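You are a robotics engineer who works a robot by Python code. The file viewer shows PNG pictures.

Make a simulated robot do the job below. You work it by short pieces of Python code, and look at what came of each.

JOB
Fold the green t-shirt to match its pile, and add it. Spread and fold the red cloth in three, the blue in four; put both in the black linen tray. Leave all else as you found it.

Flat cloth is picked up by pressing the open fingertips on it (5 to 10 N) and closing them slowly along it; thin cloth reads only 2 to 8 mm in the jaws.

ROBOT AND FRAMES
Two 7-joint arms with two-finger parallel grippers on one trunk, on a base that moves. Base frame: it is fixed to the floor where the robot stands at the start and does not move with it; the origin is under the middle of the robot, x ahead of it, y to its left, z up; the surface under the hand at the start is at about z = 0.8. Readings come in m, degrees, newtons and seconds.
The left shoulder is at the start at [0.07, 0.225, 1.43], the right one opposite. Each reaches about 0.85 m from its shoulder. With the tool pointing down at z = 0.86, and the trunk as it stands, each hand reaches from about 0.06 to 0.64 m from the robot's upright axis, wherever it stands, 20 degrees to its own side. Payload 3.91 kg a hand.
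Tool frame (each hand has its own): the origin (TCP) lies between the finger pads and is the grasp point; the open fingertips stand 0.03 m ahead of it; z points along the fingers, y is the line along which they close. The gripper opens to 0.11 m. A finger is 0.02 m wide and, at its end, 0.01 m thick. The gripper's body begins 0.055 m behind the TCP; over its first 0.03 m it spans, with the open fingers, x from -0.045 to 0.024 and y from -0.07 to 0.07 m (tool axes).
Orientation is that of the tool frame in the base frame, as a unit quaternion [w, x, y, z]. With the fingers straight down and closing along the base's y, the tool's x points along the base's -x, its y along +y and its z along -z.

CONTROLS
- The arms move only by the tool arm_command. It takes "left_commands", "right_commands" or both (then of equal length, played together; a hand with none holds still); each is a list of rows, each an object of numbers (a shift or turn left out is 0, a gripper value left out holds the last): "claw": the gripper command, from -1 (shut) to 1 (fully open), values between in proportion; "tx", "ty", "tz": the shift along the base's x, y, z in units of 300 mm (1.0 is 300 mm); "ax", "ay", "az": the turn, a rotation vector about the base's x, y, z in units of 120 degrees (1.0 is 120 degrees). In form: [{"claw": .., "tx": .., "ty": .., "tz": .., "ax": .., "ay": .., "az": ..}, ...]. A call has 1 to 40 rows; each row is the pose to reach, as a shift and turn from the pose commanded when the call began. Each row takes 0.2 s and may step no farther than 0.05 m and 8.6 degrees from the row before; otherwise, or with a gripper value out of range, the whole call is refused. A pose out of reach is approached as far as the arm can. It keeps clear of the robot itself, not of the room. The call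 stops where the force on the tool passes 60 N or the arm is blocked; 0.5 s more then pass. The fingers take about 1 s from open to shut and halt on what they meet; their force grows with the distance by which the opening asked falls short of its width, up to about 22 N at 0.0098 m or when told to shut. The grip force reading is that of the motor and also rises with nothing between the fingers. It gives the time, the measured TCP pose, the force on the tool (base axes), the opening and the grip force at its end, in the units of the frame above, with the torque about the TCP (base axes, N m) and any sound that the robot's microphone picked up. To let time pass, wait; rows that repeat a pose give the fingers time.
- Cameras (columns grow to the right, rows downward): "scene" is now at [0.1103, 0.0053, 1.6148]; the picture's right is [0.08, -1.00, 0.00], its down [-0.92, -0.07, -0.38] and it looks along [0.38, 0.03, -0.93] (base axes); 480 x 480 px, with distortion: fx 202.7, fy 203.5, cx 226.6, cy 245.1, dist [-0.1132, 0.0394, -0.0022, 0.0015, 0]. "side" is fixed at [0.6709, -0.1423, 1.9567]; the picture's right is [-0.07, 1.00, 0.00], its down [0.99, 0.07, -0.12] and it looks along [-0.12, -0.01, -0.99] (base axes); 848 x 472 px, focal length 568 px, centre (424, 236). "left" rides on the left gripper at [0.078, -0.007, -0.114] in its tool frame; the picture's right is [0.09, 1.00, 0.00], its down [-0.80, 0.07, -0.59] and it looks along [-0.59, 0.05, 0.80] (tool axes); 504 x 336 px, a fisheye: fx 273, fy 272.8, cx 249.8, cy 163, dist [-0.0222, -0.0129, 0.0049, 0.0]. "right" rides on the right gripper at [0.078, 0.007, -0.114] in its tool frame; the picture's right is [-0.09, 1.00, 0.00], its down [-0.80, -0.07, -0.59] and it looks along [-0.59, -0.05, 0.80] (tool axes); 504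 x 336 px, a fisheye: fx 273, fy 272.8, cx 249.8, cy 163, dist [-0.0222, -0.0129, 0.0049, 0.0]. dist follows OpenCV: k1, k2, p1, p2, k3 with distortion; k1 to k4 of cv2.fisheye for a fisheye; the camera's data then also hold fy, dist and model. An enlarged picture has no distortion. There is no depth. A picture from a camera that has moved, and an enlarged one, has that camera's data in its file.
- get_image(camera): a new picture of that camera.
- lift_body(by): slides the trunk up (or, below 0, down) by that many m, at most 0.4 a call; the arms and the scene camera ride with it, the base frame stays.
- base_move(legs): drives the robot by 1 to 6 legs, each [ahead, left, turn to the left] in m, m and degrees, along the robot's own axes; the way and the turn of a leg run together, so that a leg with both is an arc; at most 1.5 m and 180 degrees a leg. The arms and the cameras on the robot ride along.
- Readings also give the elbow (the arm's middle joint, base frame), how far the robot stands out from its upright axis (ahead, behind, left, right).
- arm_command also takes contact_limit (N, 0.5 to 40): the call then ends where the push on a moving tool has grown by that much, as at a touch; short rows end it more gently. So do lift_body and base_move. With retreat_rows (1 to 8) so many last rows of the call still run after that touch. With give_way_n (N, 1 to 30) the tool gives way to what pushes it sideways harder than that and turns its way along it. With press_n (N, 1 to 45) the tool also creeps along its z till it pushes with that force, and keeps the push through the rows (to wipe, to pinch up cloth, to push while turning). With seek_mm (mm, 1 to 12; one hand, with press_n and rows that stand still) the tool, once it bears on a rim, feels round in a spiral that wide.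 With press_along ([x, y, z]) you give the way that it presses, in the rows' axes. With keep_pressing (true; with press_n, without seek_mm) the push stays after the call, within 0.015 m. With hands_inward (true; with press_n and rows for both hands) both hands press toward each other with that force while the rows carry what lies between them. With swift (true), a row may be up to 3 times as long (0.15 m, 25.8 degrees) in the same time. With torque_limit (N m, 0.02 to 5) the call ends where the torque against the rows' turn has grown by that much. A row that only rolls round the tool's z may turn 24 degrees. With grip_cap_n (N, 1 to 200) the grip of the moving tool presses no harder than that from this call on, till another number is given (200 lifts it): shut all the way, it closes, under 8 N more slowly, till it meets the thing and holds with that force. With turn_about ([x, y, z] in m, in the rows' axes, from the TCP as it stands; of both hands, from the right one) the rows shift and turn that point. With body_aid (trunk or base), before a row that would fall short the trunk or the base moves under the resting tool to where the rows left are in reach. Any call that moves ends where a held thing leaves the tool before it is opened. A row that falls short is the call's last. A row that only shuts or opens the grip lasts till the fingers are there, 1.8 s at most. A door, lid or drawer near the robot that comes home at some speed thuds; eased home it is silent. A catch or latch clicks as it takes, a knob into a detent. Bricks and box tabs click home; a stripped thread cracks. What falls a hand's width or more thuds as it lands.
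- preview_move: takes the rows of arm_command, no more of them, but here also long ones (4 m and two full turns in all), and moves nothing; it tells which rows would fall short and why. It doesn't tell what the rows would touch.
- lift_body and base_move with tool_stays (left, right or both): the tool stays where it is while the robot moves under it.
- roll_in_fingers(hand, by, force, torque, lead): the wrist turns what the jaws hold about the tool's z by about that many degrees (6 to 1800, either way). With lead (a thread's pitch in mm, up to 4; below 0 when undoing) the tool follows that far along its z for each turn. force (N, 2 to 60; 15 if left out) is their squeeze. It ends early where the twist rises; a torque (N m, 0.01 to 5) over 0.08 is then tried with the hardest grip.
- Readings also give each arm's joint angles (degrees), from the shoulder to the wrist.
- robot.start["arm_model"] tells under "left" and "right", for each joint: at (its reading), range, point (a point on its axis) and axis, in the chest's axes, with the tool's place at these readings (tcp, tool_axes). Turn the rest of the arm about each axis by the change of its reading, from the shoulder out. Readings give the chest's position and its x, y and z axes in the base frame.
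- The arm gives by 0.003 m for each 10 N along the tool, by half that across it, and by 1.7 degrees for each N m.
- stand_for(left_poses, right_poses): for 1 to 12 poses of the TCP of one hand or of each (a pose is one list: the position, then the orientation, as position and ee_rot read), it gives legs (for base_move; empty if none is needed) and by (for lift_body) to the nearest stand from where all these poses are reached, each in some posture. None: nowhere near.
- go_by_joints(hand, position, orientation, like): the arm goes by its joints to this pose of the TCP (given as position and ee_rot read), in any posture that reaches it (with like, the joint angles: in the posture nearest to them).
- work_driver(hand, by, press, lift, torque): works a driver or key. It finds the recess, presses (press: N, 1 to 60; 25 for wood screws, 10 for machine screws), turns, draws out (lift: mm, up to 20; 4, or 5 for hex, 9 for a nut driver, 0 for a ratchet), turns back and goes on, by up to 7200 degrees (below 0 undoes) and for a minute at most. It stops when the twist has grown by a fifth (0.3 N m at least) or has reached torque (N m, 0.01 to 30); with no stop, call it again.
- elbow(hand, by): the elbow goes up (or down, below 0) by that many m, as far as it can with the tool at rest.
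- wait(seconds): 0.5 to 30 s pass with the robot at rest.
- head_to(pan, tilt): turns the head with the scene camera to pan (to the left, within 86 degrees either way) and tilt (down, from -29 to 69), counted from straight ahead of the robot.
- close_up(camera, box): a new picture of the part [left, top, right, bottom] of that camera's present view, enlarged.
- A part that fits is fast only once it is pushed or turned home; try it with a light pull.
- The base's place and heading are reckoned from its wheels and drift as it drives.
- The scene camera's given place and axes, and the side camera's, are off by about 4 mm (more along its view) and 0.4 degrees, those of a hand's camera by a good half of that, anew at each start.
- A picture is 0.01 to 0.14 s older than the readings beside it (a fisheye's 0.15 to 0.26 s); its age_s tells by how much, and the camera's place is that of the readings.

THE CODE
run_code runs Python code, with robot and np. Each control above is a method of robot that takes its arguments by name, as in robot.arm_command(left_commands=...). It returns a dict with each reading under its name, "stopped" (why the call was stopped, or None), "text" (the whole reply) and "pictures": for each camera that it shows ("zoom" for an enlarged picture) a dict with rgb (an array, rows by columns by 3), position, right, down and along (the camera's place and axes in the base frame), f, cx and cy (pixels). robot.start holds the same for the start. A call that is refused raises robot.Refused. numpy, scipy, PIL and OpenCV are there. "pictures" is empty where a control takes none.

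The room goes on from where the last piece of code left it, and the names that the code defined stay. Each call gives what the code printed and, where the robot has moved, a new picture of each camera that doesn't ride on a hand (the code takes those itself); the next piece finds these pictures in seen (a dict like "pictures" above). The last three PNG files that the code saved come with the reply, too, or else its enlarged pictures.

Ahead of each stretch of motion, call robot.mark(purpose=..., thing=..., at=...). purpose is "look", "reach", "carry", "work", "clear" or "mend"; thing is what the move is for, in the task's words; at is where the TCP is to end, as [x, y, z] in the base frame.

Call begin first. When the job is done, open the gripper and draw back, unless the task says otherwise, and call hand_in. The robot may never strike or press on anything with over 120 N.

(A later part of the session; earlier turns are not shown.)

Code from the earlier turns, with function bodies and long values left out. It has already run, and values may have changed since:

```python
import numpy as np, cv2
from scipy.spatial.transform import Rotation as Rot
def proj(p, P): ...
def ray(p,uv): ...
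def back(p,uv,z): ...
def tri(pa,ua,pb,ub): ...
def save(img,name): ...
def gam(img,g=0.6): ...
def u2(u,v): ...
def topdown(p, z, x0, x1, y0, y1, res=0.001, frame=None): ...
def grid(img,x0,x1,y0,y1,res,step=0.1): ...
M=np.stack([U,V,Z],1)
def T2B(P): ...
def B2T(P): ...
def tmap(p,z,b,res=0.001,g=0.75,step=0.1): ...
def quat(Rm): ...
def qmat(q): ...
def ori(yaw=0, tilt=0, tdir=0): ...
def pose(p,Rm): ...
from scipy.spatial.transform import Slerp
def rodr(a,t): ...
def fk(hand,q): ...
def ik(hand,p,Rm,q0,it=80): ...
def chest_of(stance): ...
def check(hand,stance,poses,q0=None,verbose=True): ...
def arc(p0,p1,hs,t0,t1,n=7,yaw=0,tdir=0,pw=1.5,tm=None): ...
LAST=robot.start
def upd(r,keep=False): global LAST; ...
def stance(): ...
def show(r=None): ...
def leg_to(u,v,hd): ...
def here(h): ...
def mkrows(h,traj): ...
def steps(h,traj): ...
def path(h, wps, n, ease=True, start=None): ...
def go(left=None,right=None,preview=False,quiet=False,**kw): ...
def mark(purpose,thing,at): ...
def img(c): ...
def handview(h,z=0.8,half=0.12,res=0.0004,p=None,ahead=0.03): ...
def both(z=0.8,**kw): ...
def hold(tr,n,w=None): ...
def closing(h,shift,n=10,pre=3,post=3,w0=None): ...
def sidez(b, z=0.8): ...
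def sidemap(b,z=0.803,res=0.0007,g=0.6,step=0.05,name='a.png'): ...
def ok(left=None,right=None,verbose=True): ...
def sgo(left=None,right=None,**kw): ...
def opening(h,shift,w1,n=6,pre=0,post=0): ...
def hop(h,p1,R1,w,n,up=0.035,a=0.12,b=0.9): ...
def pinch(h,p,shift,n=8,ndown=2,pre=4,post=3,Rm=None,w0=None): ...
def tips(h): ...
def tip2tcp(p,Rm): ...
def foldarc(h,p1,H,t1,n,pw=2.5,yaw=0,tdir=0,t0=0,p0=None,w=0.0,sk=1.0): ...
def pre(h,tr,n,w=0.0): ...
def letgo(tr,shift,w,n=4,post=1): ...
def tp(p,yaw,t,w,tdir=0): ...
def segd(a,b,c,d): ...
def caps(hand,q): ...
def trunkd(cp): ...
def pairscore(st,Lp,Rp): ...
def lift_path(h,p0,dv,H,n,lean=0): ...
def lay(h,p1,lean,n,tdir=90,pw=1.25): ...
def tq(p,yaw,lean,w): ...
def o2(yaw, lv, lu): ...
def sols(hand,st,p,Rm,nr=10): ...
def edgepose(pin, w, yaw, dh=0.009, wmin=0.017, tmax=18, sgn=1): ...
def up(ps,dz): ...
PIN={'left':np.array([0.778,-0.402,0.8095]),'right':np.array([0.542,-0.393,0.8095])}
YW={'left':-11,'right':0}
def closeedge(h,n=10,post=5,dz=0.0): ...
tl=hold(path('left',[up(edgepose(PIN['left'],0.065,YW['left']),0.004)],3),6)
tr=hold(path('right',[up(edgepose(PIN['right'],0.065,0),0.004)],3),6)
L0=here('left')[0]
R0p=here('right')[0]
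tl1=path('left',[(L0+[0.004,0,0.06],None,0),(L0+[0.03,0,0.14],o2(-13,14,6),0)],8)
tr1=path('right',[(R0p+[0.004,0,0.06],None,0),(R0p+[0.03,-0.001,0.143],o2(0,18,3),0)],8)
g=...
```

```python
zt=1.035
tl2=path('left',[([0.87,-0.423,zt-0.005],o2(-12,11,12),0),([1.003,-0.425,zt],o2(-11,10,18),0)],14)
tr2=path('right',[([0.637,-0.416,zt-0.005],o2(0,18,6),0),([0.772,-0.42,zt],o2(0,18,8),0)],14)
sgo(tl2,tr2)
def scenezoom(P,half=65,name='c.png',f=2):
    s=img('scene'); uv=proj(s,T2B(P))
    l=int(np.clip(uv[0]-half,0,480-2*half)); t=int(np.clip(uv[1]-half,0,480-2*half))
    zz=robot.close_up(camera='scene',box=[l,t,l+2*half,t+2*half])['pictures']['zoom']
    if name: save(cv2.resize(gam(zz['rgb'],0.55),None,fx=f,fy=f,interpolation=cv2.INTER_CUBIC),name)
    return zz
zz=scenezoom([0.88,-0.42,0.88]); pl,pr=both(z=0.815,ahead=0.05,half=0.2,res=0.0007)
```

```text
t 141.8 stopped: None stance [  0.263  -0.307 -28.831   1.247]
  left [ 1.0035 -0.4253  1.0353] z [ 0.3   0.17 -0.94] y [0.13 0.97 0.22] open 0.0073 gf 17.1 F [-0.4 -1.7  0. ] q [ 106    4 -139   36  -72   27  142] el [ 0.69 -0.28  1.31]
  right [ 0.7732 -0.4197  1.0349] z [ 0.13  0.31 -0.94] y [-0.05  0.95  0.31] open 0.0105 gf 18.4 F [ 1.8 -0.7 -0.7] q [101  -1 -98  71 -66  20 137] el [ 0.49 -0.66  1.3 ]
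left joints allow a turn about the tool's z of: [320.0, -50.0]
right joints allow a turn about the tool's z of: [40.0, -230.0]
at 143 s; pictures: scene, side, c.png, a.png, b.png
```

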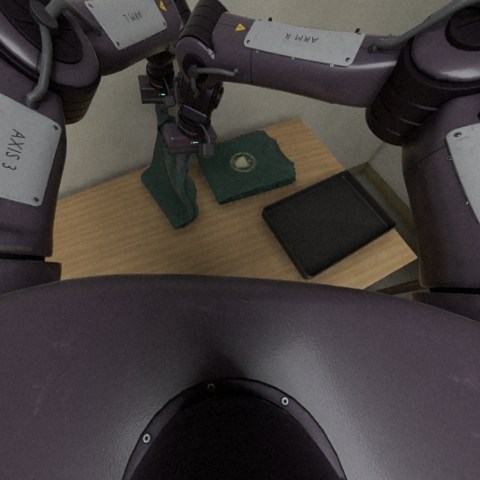

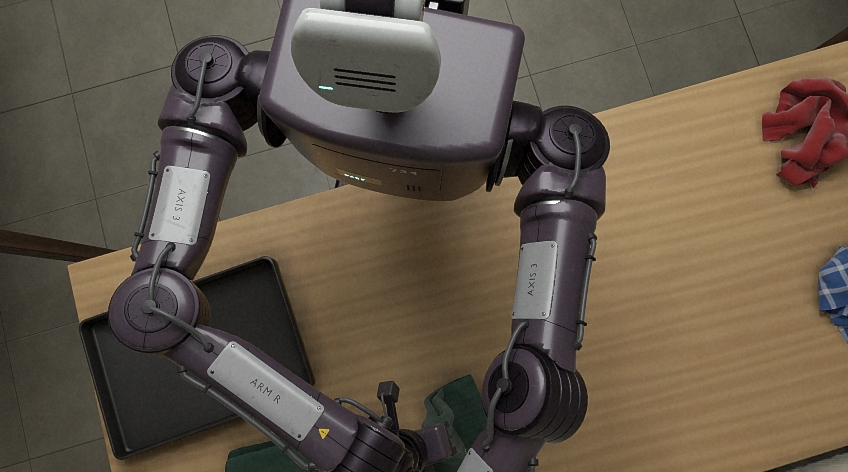

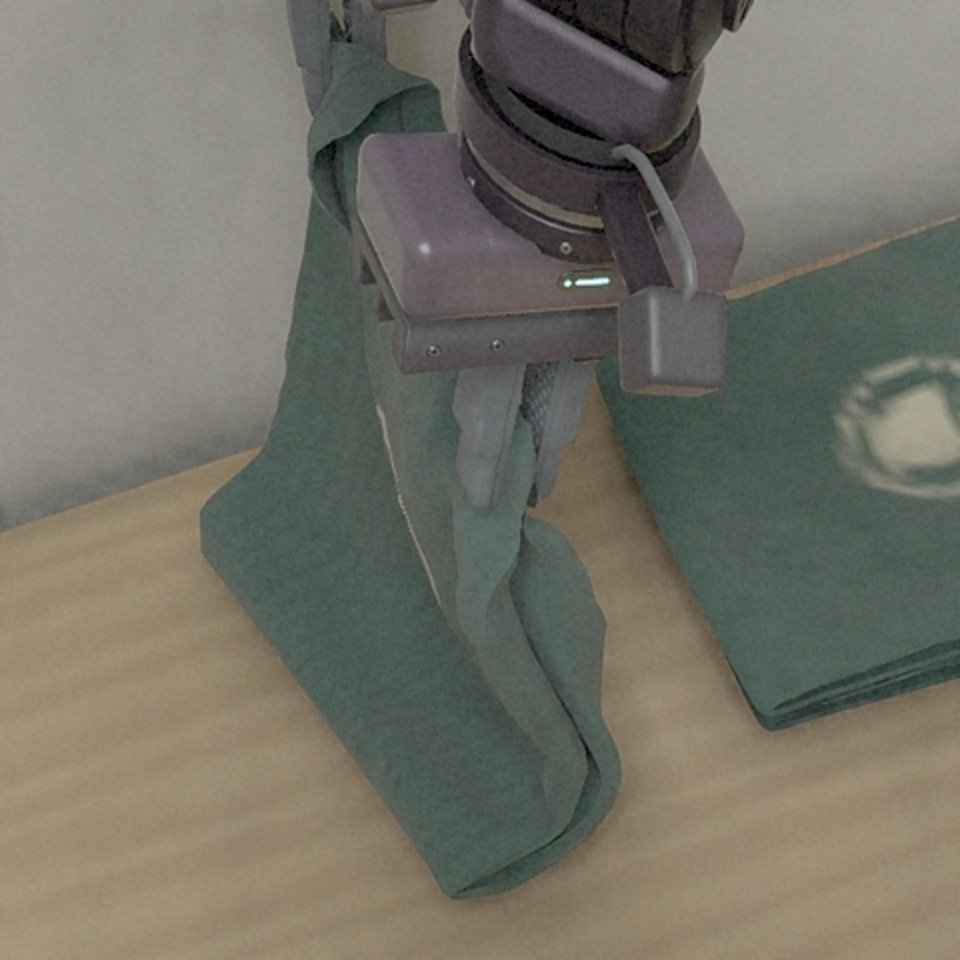

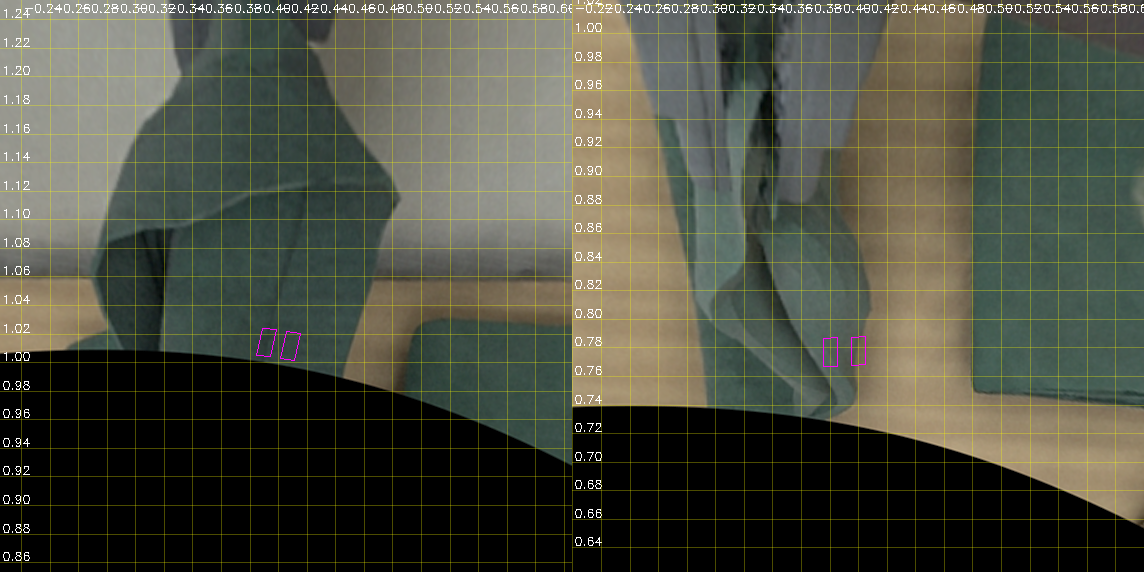

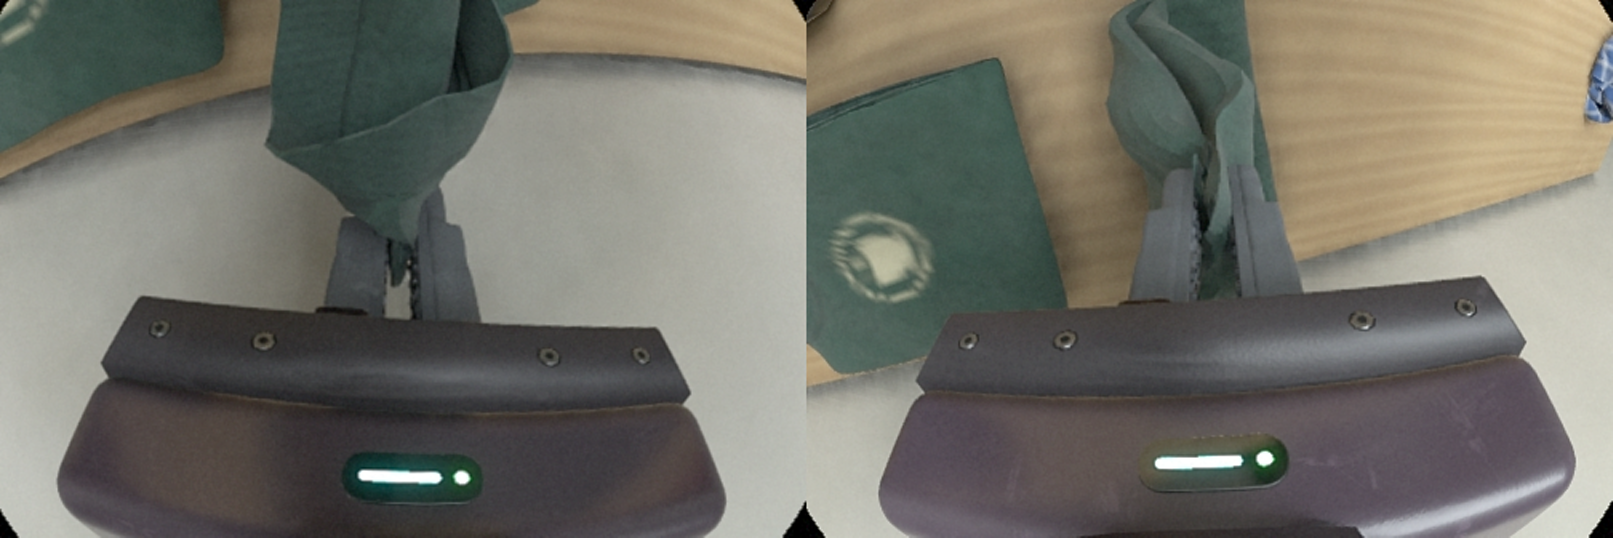

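```python
s=stance(); leg=leg_to(0.262,s[1]-0.16,s[2])
r=robot.base_move(legs=[leg]); upd(r); show()
zz=scenezoom([0.88,-0.55,0.88])
save(tmap(img('right'),0.828,(0.68,1.1,-0.9,-0.3),0.0006,0.6,0.05),'a.png')
```

```text
t 146.8 stopped: None stance [  0.262  -0.463 -29.131   1.247]
  left [ 1.002  -0.5801  1.0354] z [ 0.3   0.17 -0.94] y [0.13 0.97 0.22] open 0.0073 gf 17.3 F [-1.6 -2.2  0.6] q [ 106    4 -139   36  -72   27  142] el [ 0.69 -0.43  1.31]
  right [ 0.7714 -0.5751  1.035 ] z [ 0.13  0.31 -0.94] y [-0.05  0.95  0.3 ] open 0.0105 gf 18.8 F [ 1.9 -0.3 -0.2] q [101  -1 -98  71 -66  20 137] el [ 0.49 -0.81  1.3 ]
at 147 s; pictures: scene, side, c.png, a.png
```

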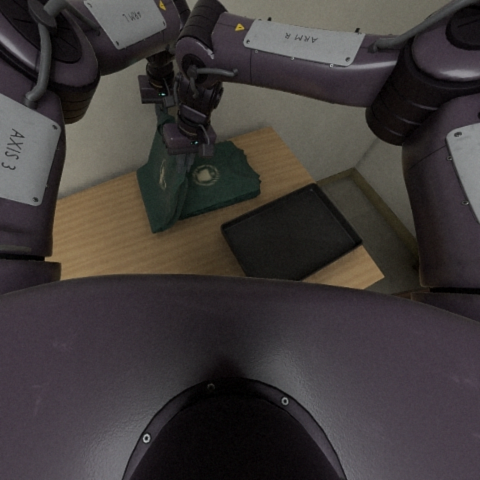

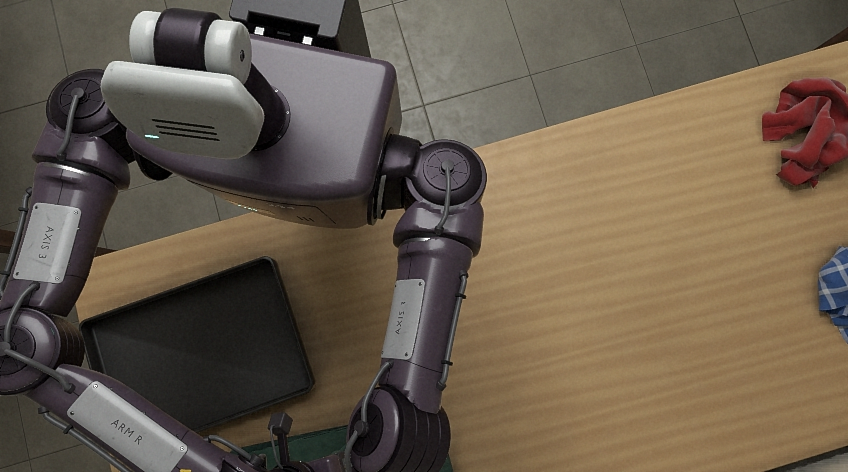

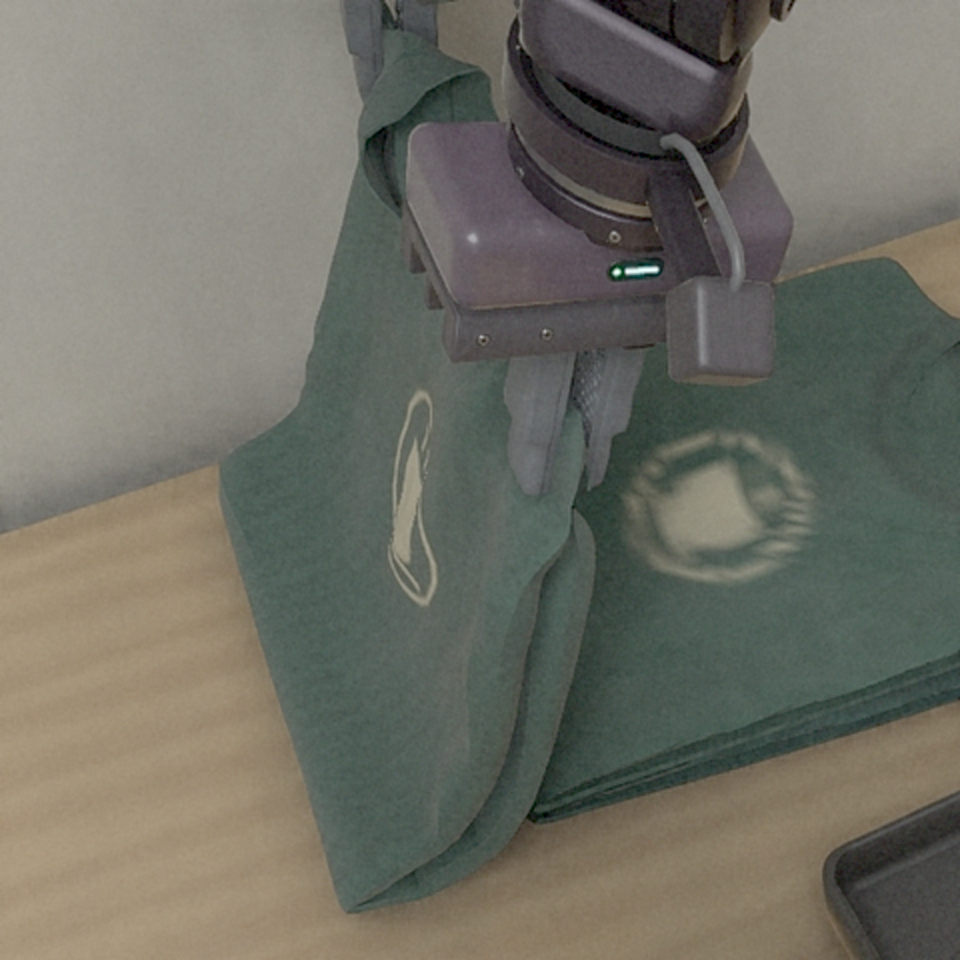

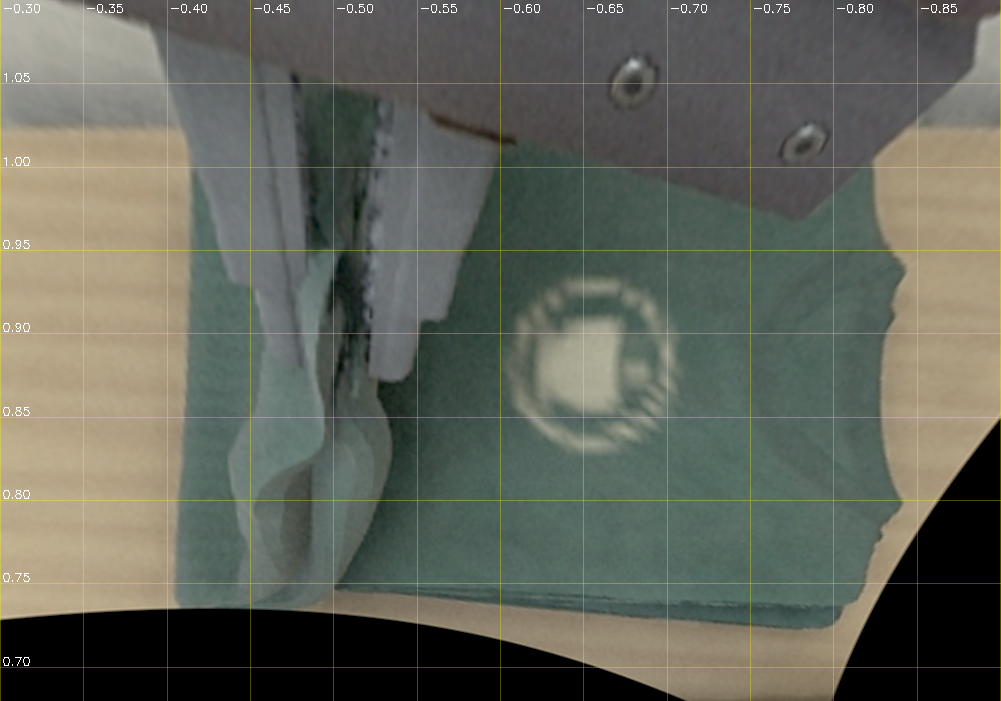

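```python
tl=path('left',[(here('left')[0]+[-0.002,-0.008,-0.085],o2(-11,10,17),0)],5)
tr=path('right',[(here('right')[0]+[0,-0.008,-0.085],o2(0,18,4),0)],5)
sgo(tl,tr,quiet=True)
s=stance(); leg=leg_to(0.262,s[1]-0.16,s[2])
r=robot.base_move(legs=[leg]); upd(r); show()
zz=scenezoom([0.88,-0.62,0.86])
save(tmap(zz,0.84,(0.65,1.1,-0.9,-0.35),0.0006,0.6,0.05),'b.png')
save(tmap(img('right'),0.828,(0.68,1.1,-0.9,-0.3),0.0006,0.6,0.05),'a.png')
```

```text
t 151.5 stopped: None stance [  0.26   -0.622 -28.631   1.245]
  left [ 1.0007 -0.7465  0.9512] z [ 0.29  0.17 -0.94] y [0.13 0.97 0.22] open 0.0073 gf 17.2 F [-0.7 -0.2  0. ] q [  94    0 -139   26  -69   25  142] el [ 0.69 -0.61  1.25]
  right [ 0.7728 -0.7407  0.9499] z [ 0.07  0.31 -0.95] y [-0.02  0.95  0.31] open 0.0105 gf 18.7 F [ 0.7 -0.4  0.4] q [  93   -4 -103   64  -64   19  132] el [ 0.5  -0.96  1.25]
at 153 s; pictures: scene, side, c.png, b.png, a.png
```

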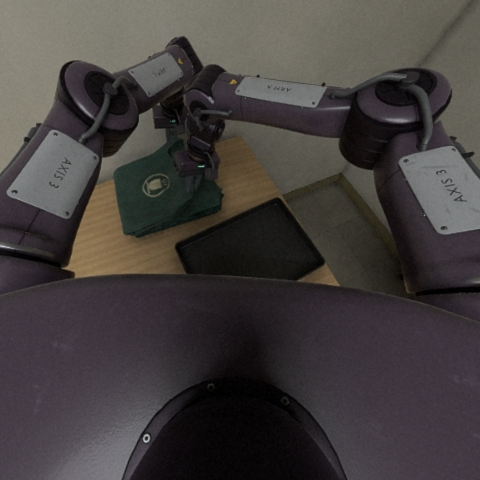

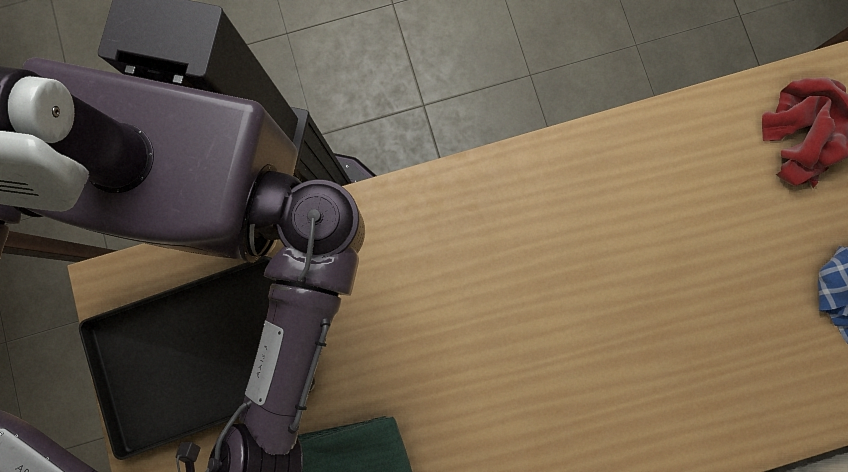

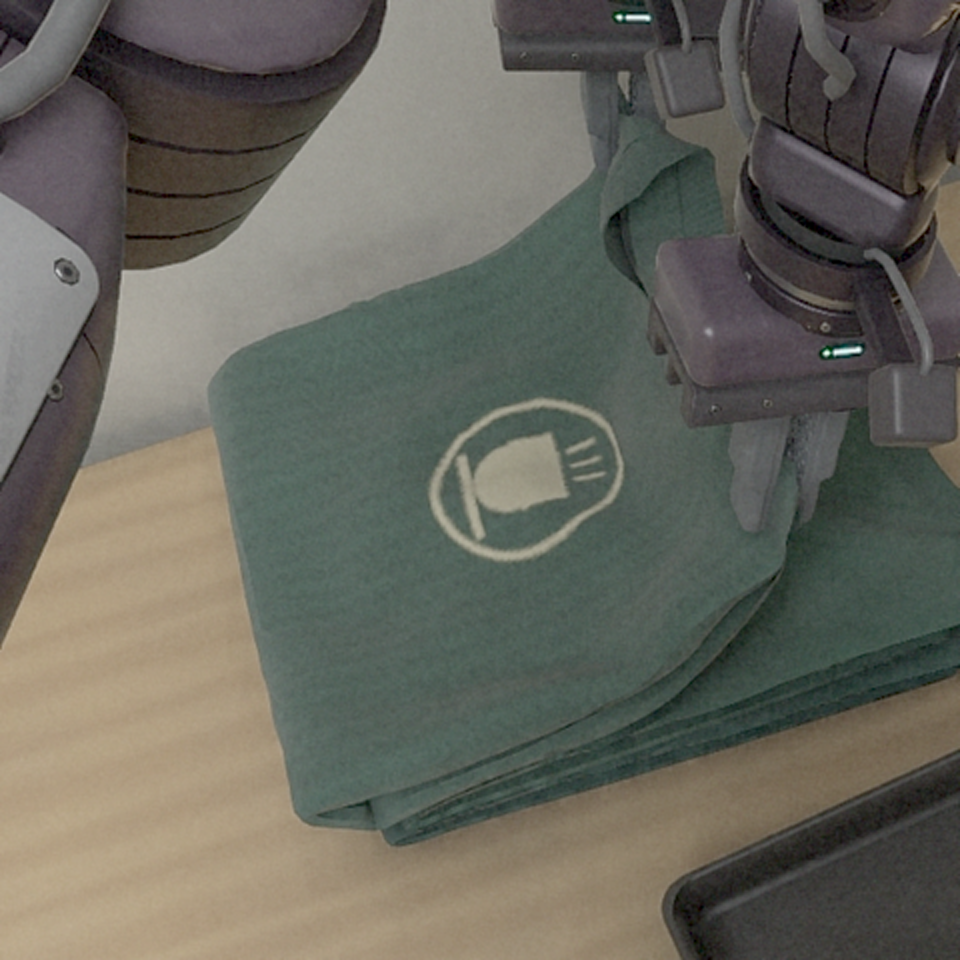

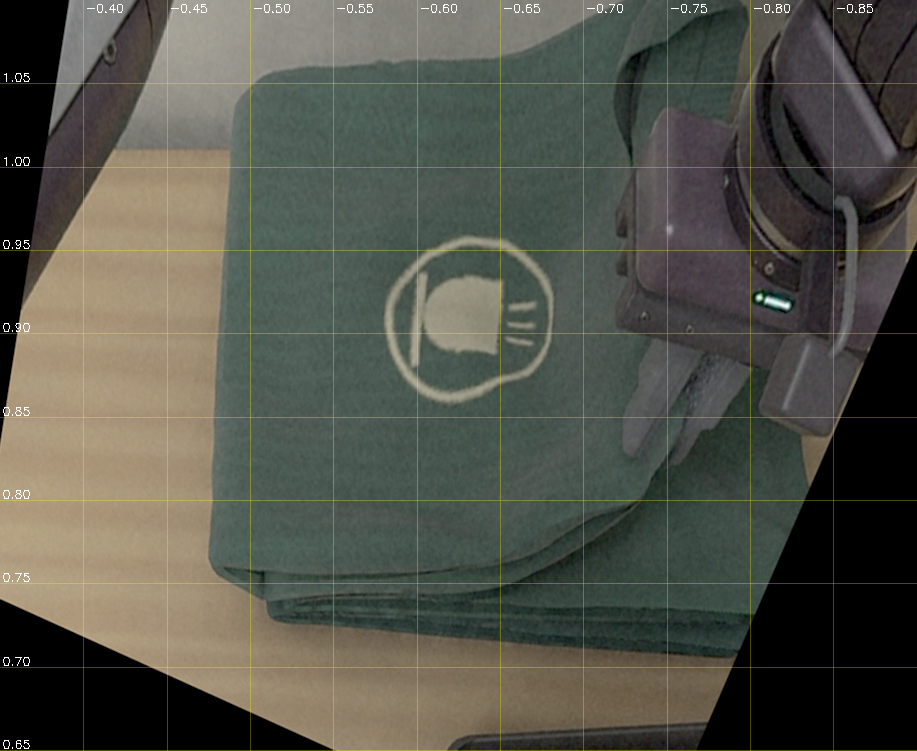

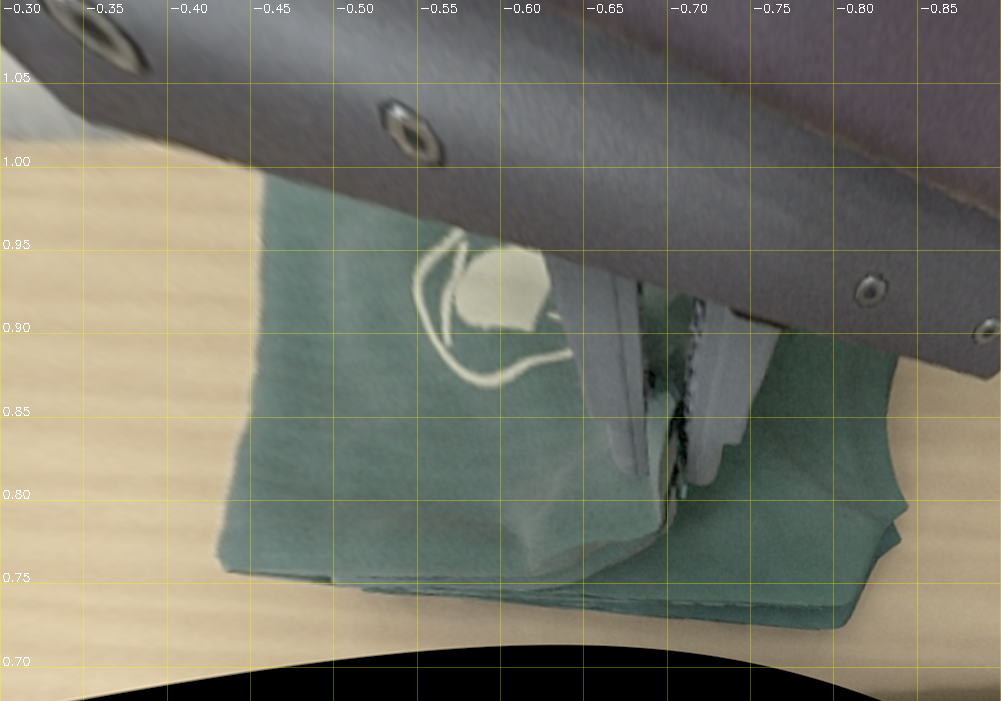

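```python
for lu,lv in ((15,8),(18,6),(22,4)):
    Rl=o2(-11,lv,lu); Rr=o2(0,18,0)
    tl=path('left',[(tip2tcp([1.007,-0.768,0.885],o2(-11,8,lu+2)),o2(-11,8,lu+2),0),(tip2tcp([1.006,-0.781,0.843],Rl),Rl,0)],7)
    tr=path('right',[(tip2tcp([0.773,-0.758,0.883],Rr),Rr,0),(tip2tcp([0.771,-0.771,0.839],Rr),Rr,0)],7)
    g=ok(tl,tr); print(lu,g)
    if g: break
if g:
    go(tl,tr)
    zz=scenezoom([0.88,-0.66,0.85])
    save(tmap(zz,0.845,(0.65,1.1,-0.9,-0.4),0.0006,0.6,0.05),'b.png')
    save(np.hstack([tmap(img(h),0.835,(0.68,1.1,-0.9,-0.45),0.0006,0.6,0.05) for h in ('left','right')]),'a.png')
```

```text
left hand would fall short: row 3, 4, 5, 6, 7 (row 3: joint 3 at its end (1 is at the shoulder); short by 0.008 m and 0.0 degrees; another posture of the arm reaches the last pose; with body_aid the robot looks for a place from which the rows are in reach)
15 False
left hand would fall short: row 5, 6, 7 (row 5: joint 3 at its end (1 is at the shoulder); short by 0.005 m and 0.0 degrees; another posture of the arm reaches the last pose; with body_aid the robot looks for a place from which the rows are in reach)
18 False
22 True
t 154.4 stopped: None stance [  0.26   -0.622 -28.631   1.246]
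  left [ 0.9945 -0.7828  0.872 ] z [ 0.37  0.07 -0.92] y [0.15 0.98 0.14] open 0.0077 gf 17.6 F [-1.  -0.1  3.6] q [  83    0 -126   22  -60    9  141] el [ 0.68 -0.62  1.2 ]
  right [ 0.7715 -0.7802  0.8685] z [ 0.    0.31 -0.95] y [-0.    0.95  0.31] open 0.0105 gf 18.5 F [1.2 0.5 2.3] q [  85   -7 -110   50  -61   24  124] el [ 0.5  -0.94  1.21]
left joints allow a turn about the tool's z of: [330.0, -60.0]
right joints allow a turn about the tool's z of: [70.0, -330.0]
at 156 s; pictures: scene, side, c.png, b.png, a.png
```

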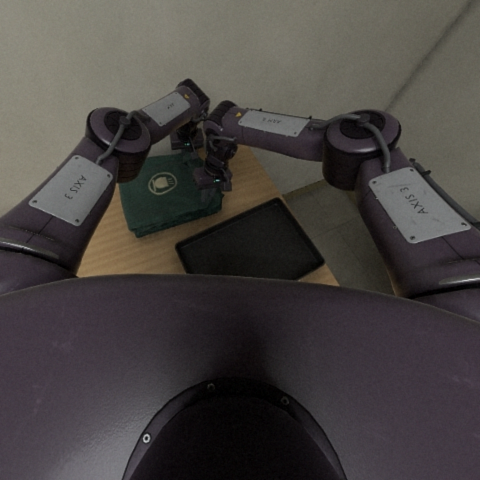

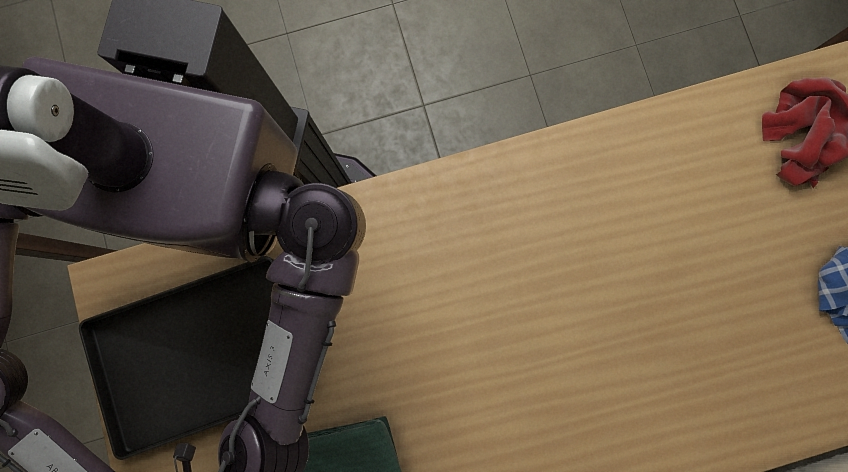

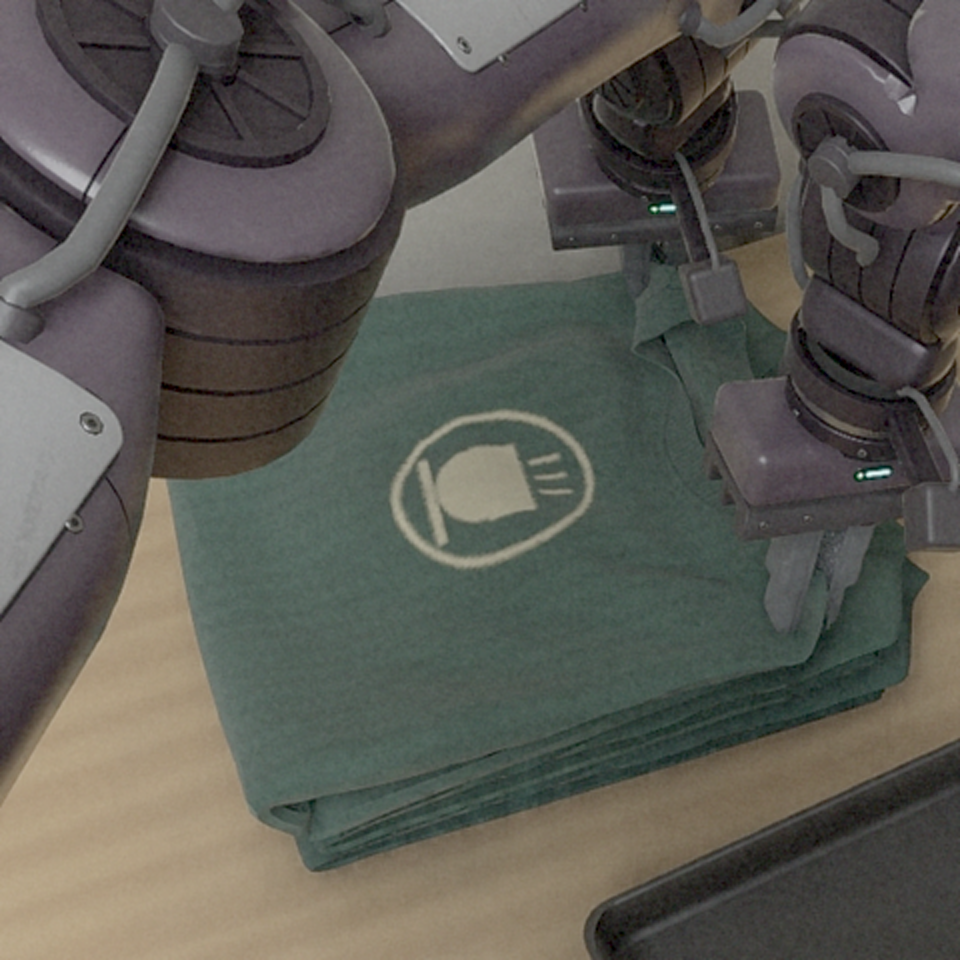

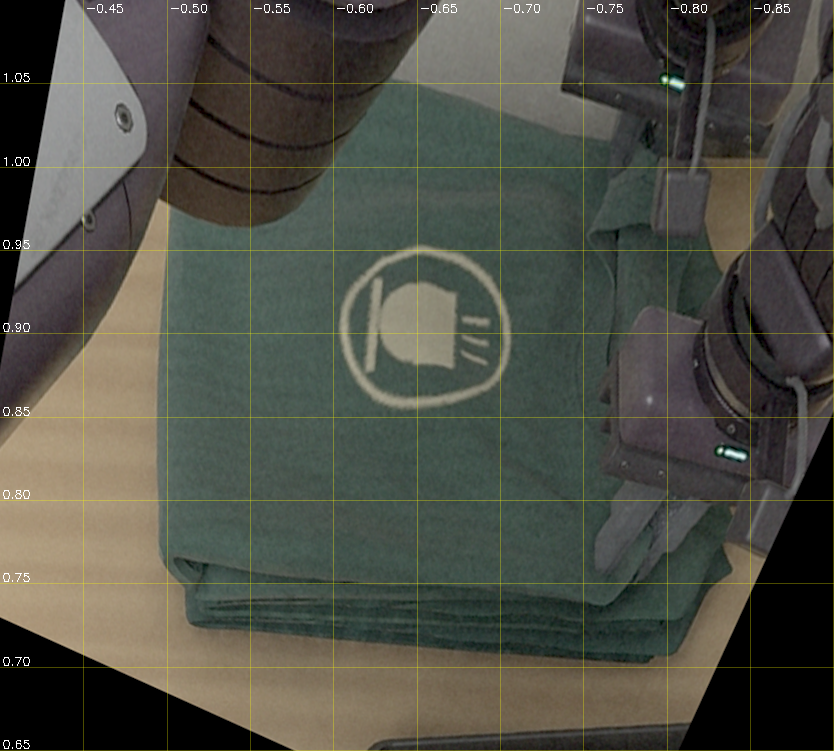

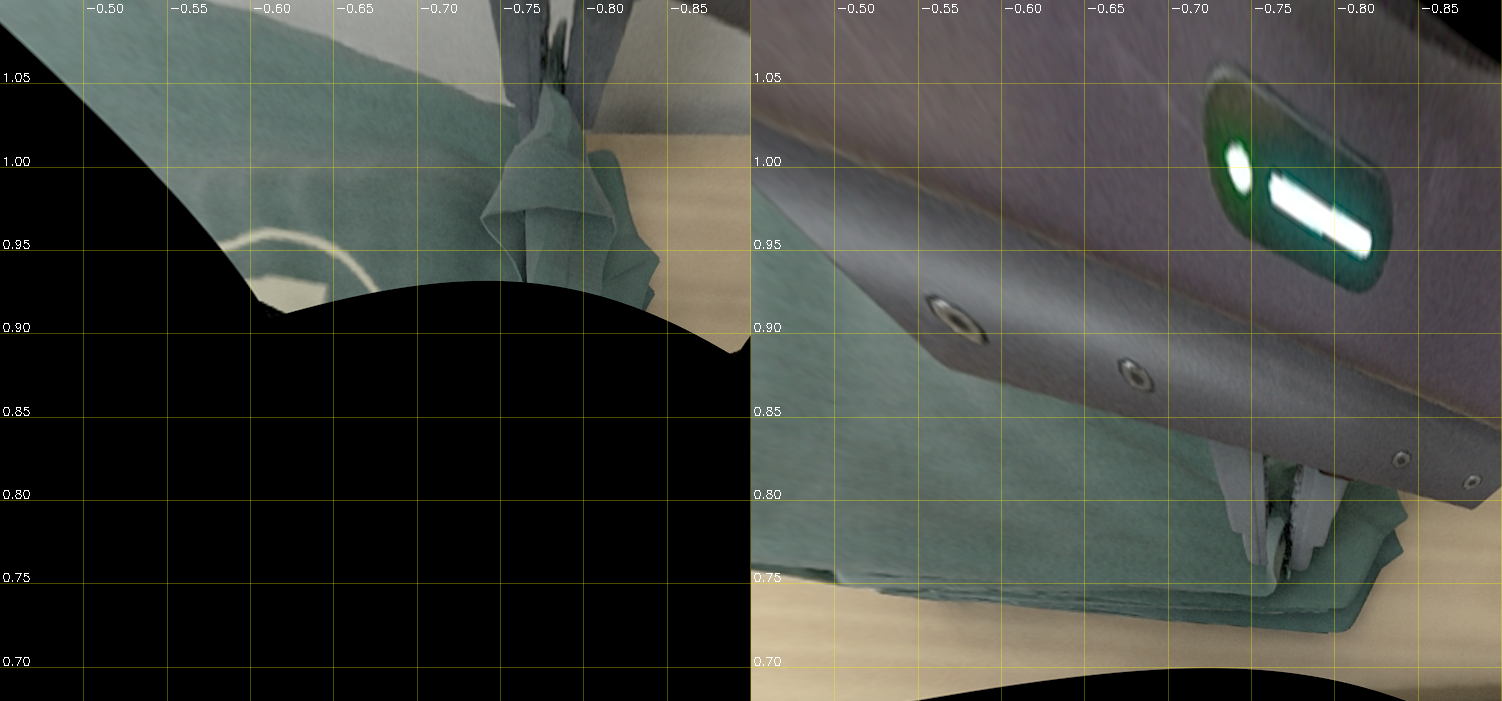

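```python
mark('clear','green t-shirt',[0.985,-0.795,0.92])
def rel(h,shift,w,R1=None,n=5):
    p,Rm=here(h); sl=Slerp([0,1],Rot.from_matrix([Rm,Rm if R1 is None else R1])); w0=LAST[h+'_opening']
    return [(p+np.array(shift)*i/n,sl(i/n).as_matrix(),w0+(w-w0)*i/n) for i in range(1,n+1)]
for lu in (22,26,30):
    tl=rel('left',[-0.006,-0.02,0.006],0.055,o2(-11,0,lu)); tr=rel('right',[-0.004,-0.024,0.007],0.06,o2(0,10,0))
    tl=hold(tl,2); tr=hold(tr,2)
    tl+=path('left',[(tl[-1][0]+[-0.004,0,0.05],None,None)],4,start=tl[-1]); tr+=path('right',[(tr[-1][0]+[0,0,0.05],None,None)],4,start=tr[-1])
    g=ok(tl,tr); print(lu,g)
    if g: break
if g:
    go(tl,tr)
    zz=scenezoom([0.88,-0.72,0.85],half=50)
    pl=img('left'); pr=img('right')
    save(cv2.resize(gam(np.hstack([pl['rgb'],pr['rgb']]),0.6),None,fx=1.6,fy=1.6,interpolation=cv2.INTER_CUBIC),'b.png')
    save(np.hstack([tmap(p,0.85,(0.68,1.1,-0.9,-0.6),0.0005,0.6,0.05) for p in (pl,pr)]),'a.png')
```

```text
22 True
t 159.8 stopped: None stance [  0.26   -0.622 -28.631   1.246]
  left [ 0.9844 -0.8023  0.927 ] z [ 0.38  0.   -0.93] y [0.18 0.98 0.07] open 0.0546 gf 0.0 F [-0.6 -1.6 -0.4] q [  91    7 -118   38  -63    2  144] el [ 0.71 -0.58  1.24]
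  right [ 0.7669 -0.8035  0.9249] z [ 0.    0.17 -0.99] y [-0.    0.99  0.17] open 0.0605 gf 0.0 F [ 1.8 -0.6 -0.8] q [  94   -5 -110   58  -68   21  128] el [ 0.5  -0.95  1.26]
left joints allow a turn about the tool's z of: [330.0, -170.0]
right joints allow a turn about the tool's z of: [50.0, -330.0]
at 160 s; pictures: scene, side, c.png, b.png, a.png
```

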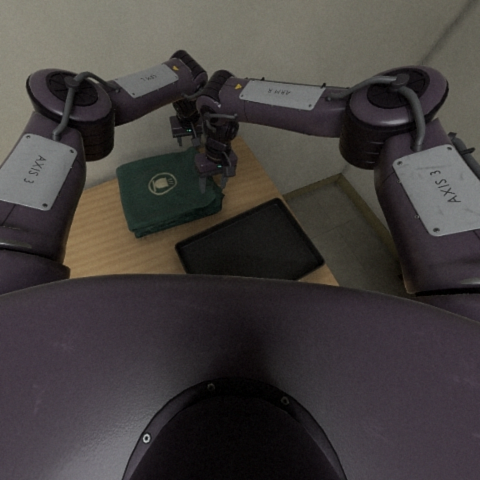

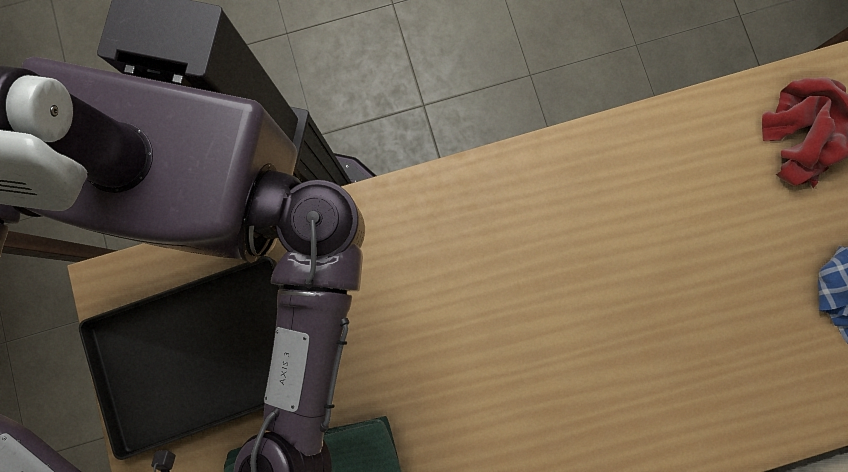

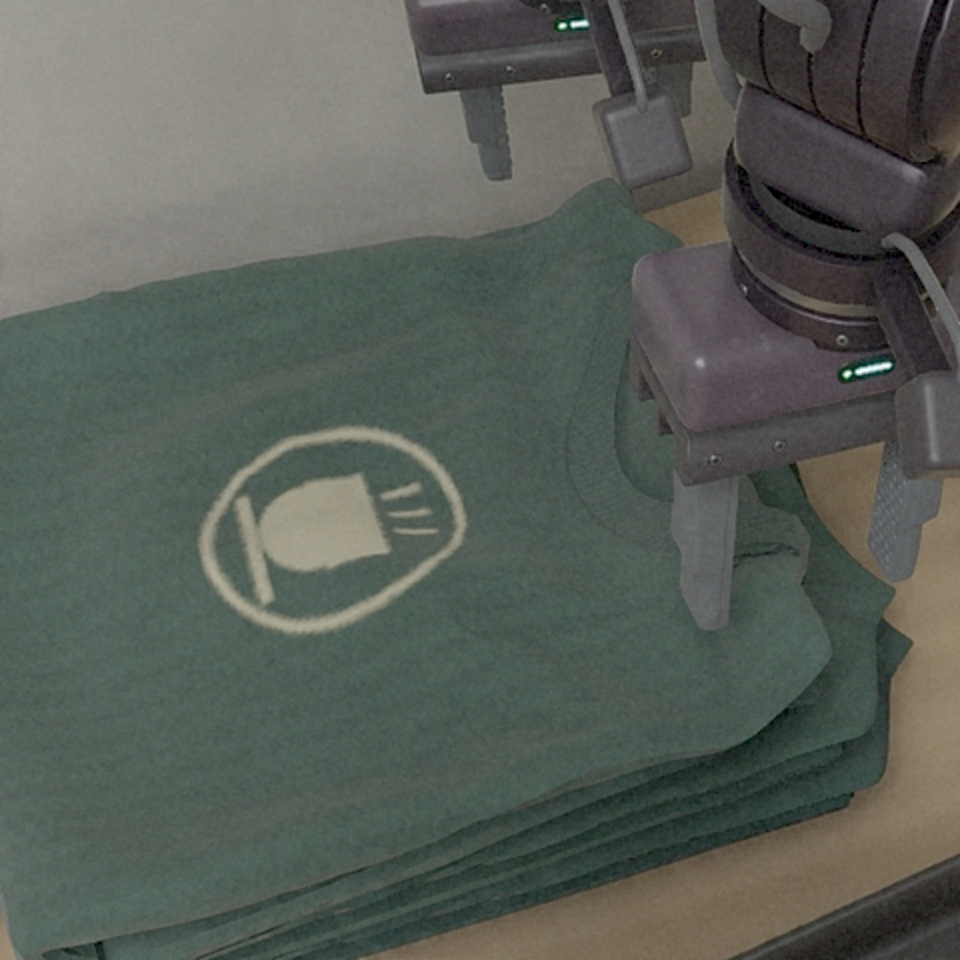

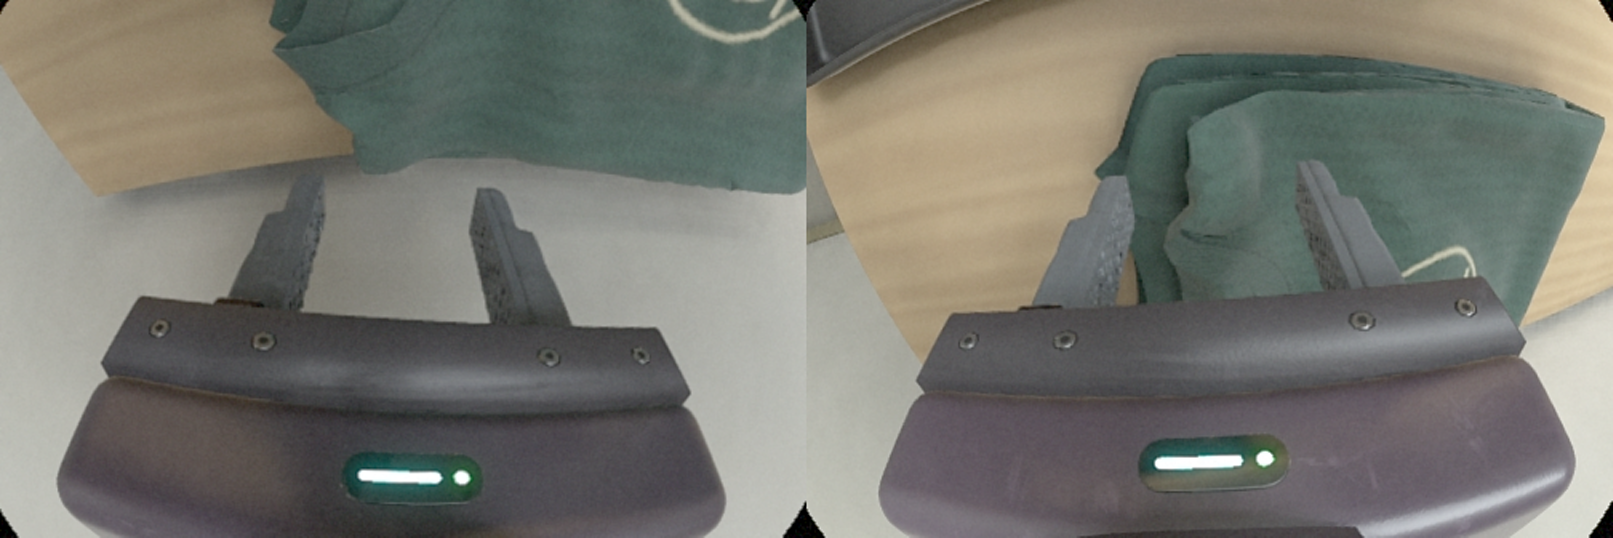

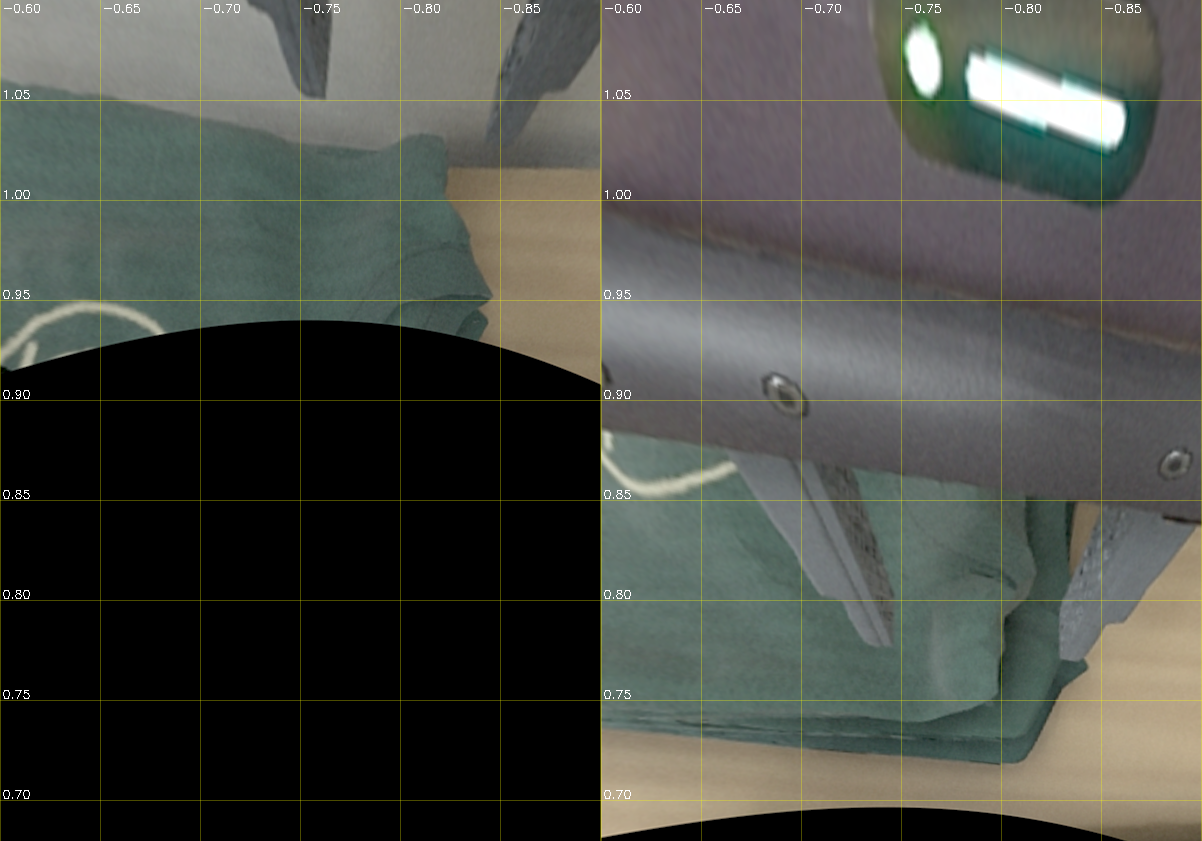

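```python
zz=scenezoom([0.77,-0.78,0.85],half=24,name='a.png')
zz2=scenezoom([0.88,-0.66,0.85],half=65,name='b.png')
pr=img('right'); uv=proj(pr,T2B([0.78,-0.785,0.855]))
z3=robot.close_up(camera='right',box=[int(uv[0]-70),int(uv[1]-60),int(uv[0]+70),int(uv[1]+60)])['pictures']['zoom']
save(cv2.resize(gam(z3['rgb'],0.55),None,fx=2,fy=2,interpolation=cv2.INTER_CUBIC),'c.png')
```

```text
at 160 s; pictures: a.png, b.png, c.png
```

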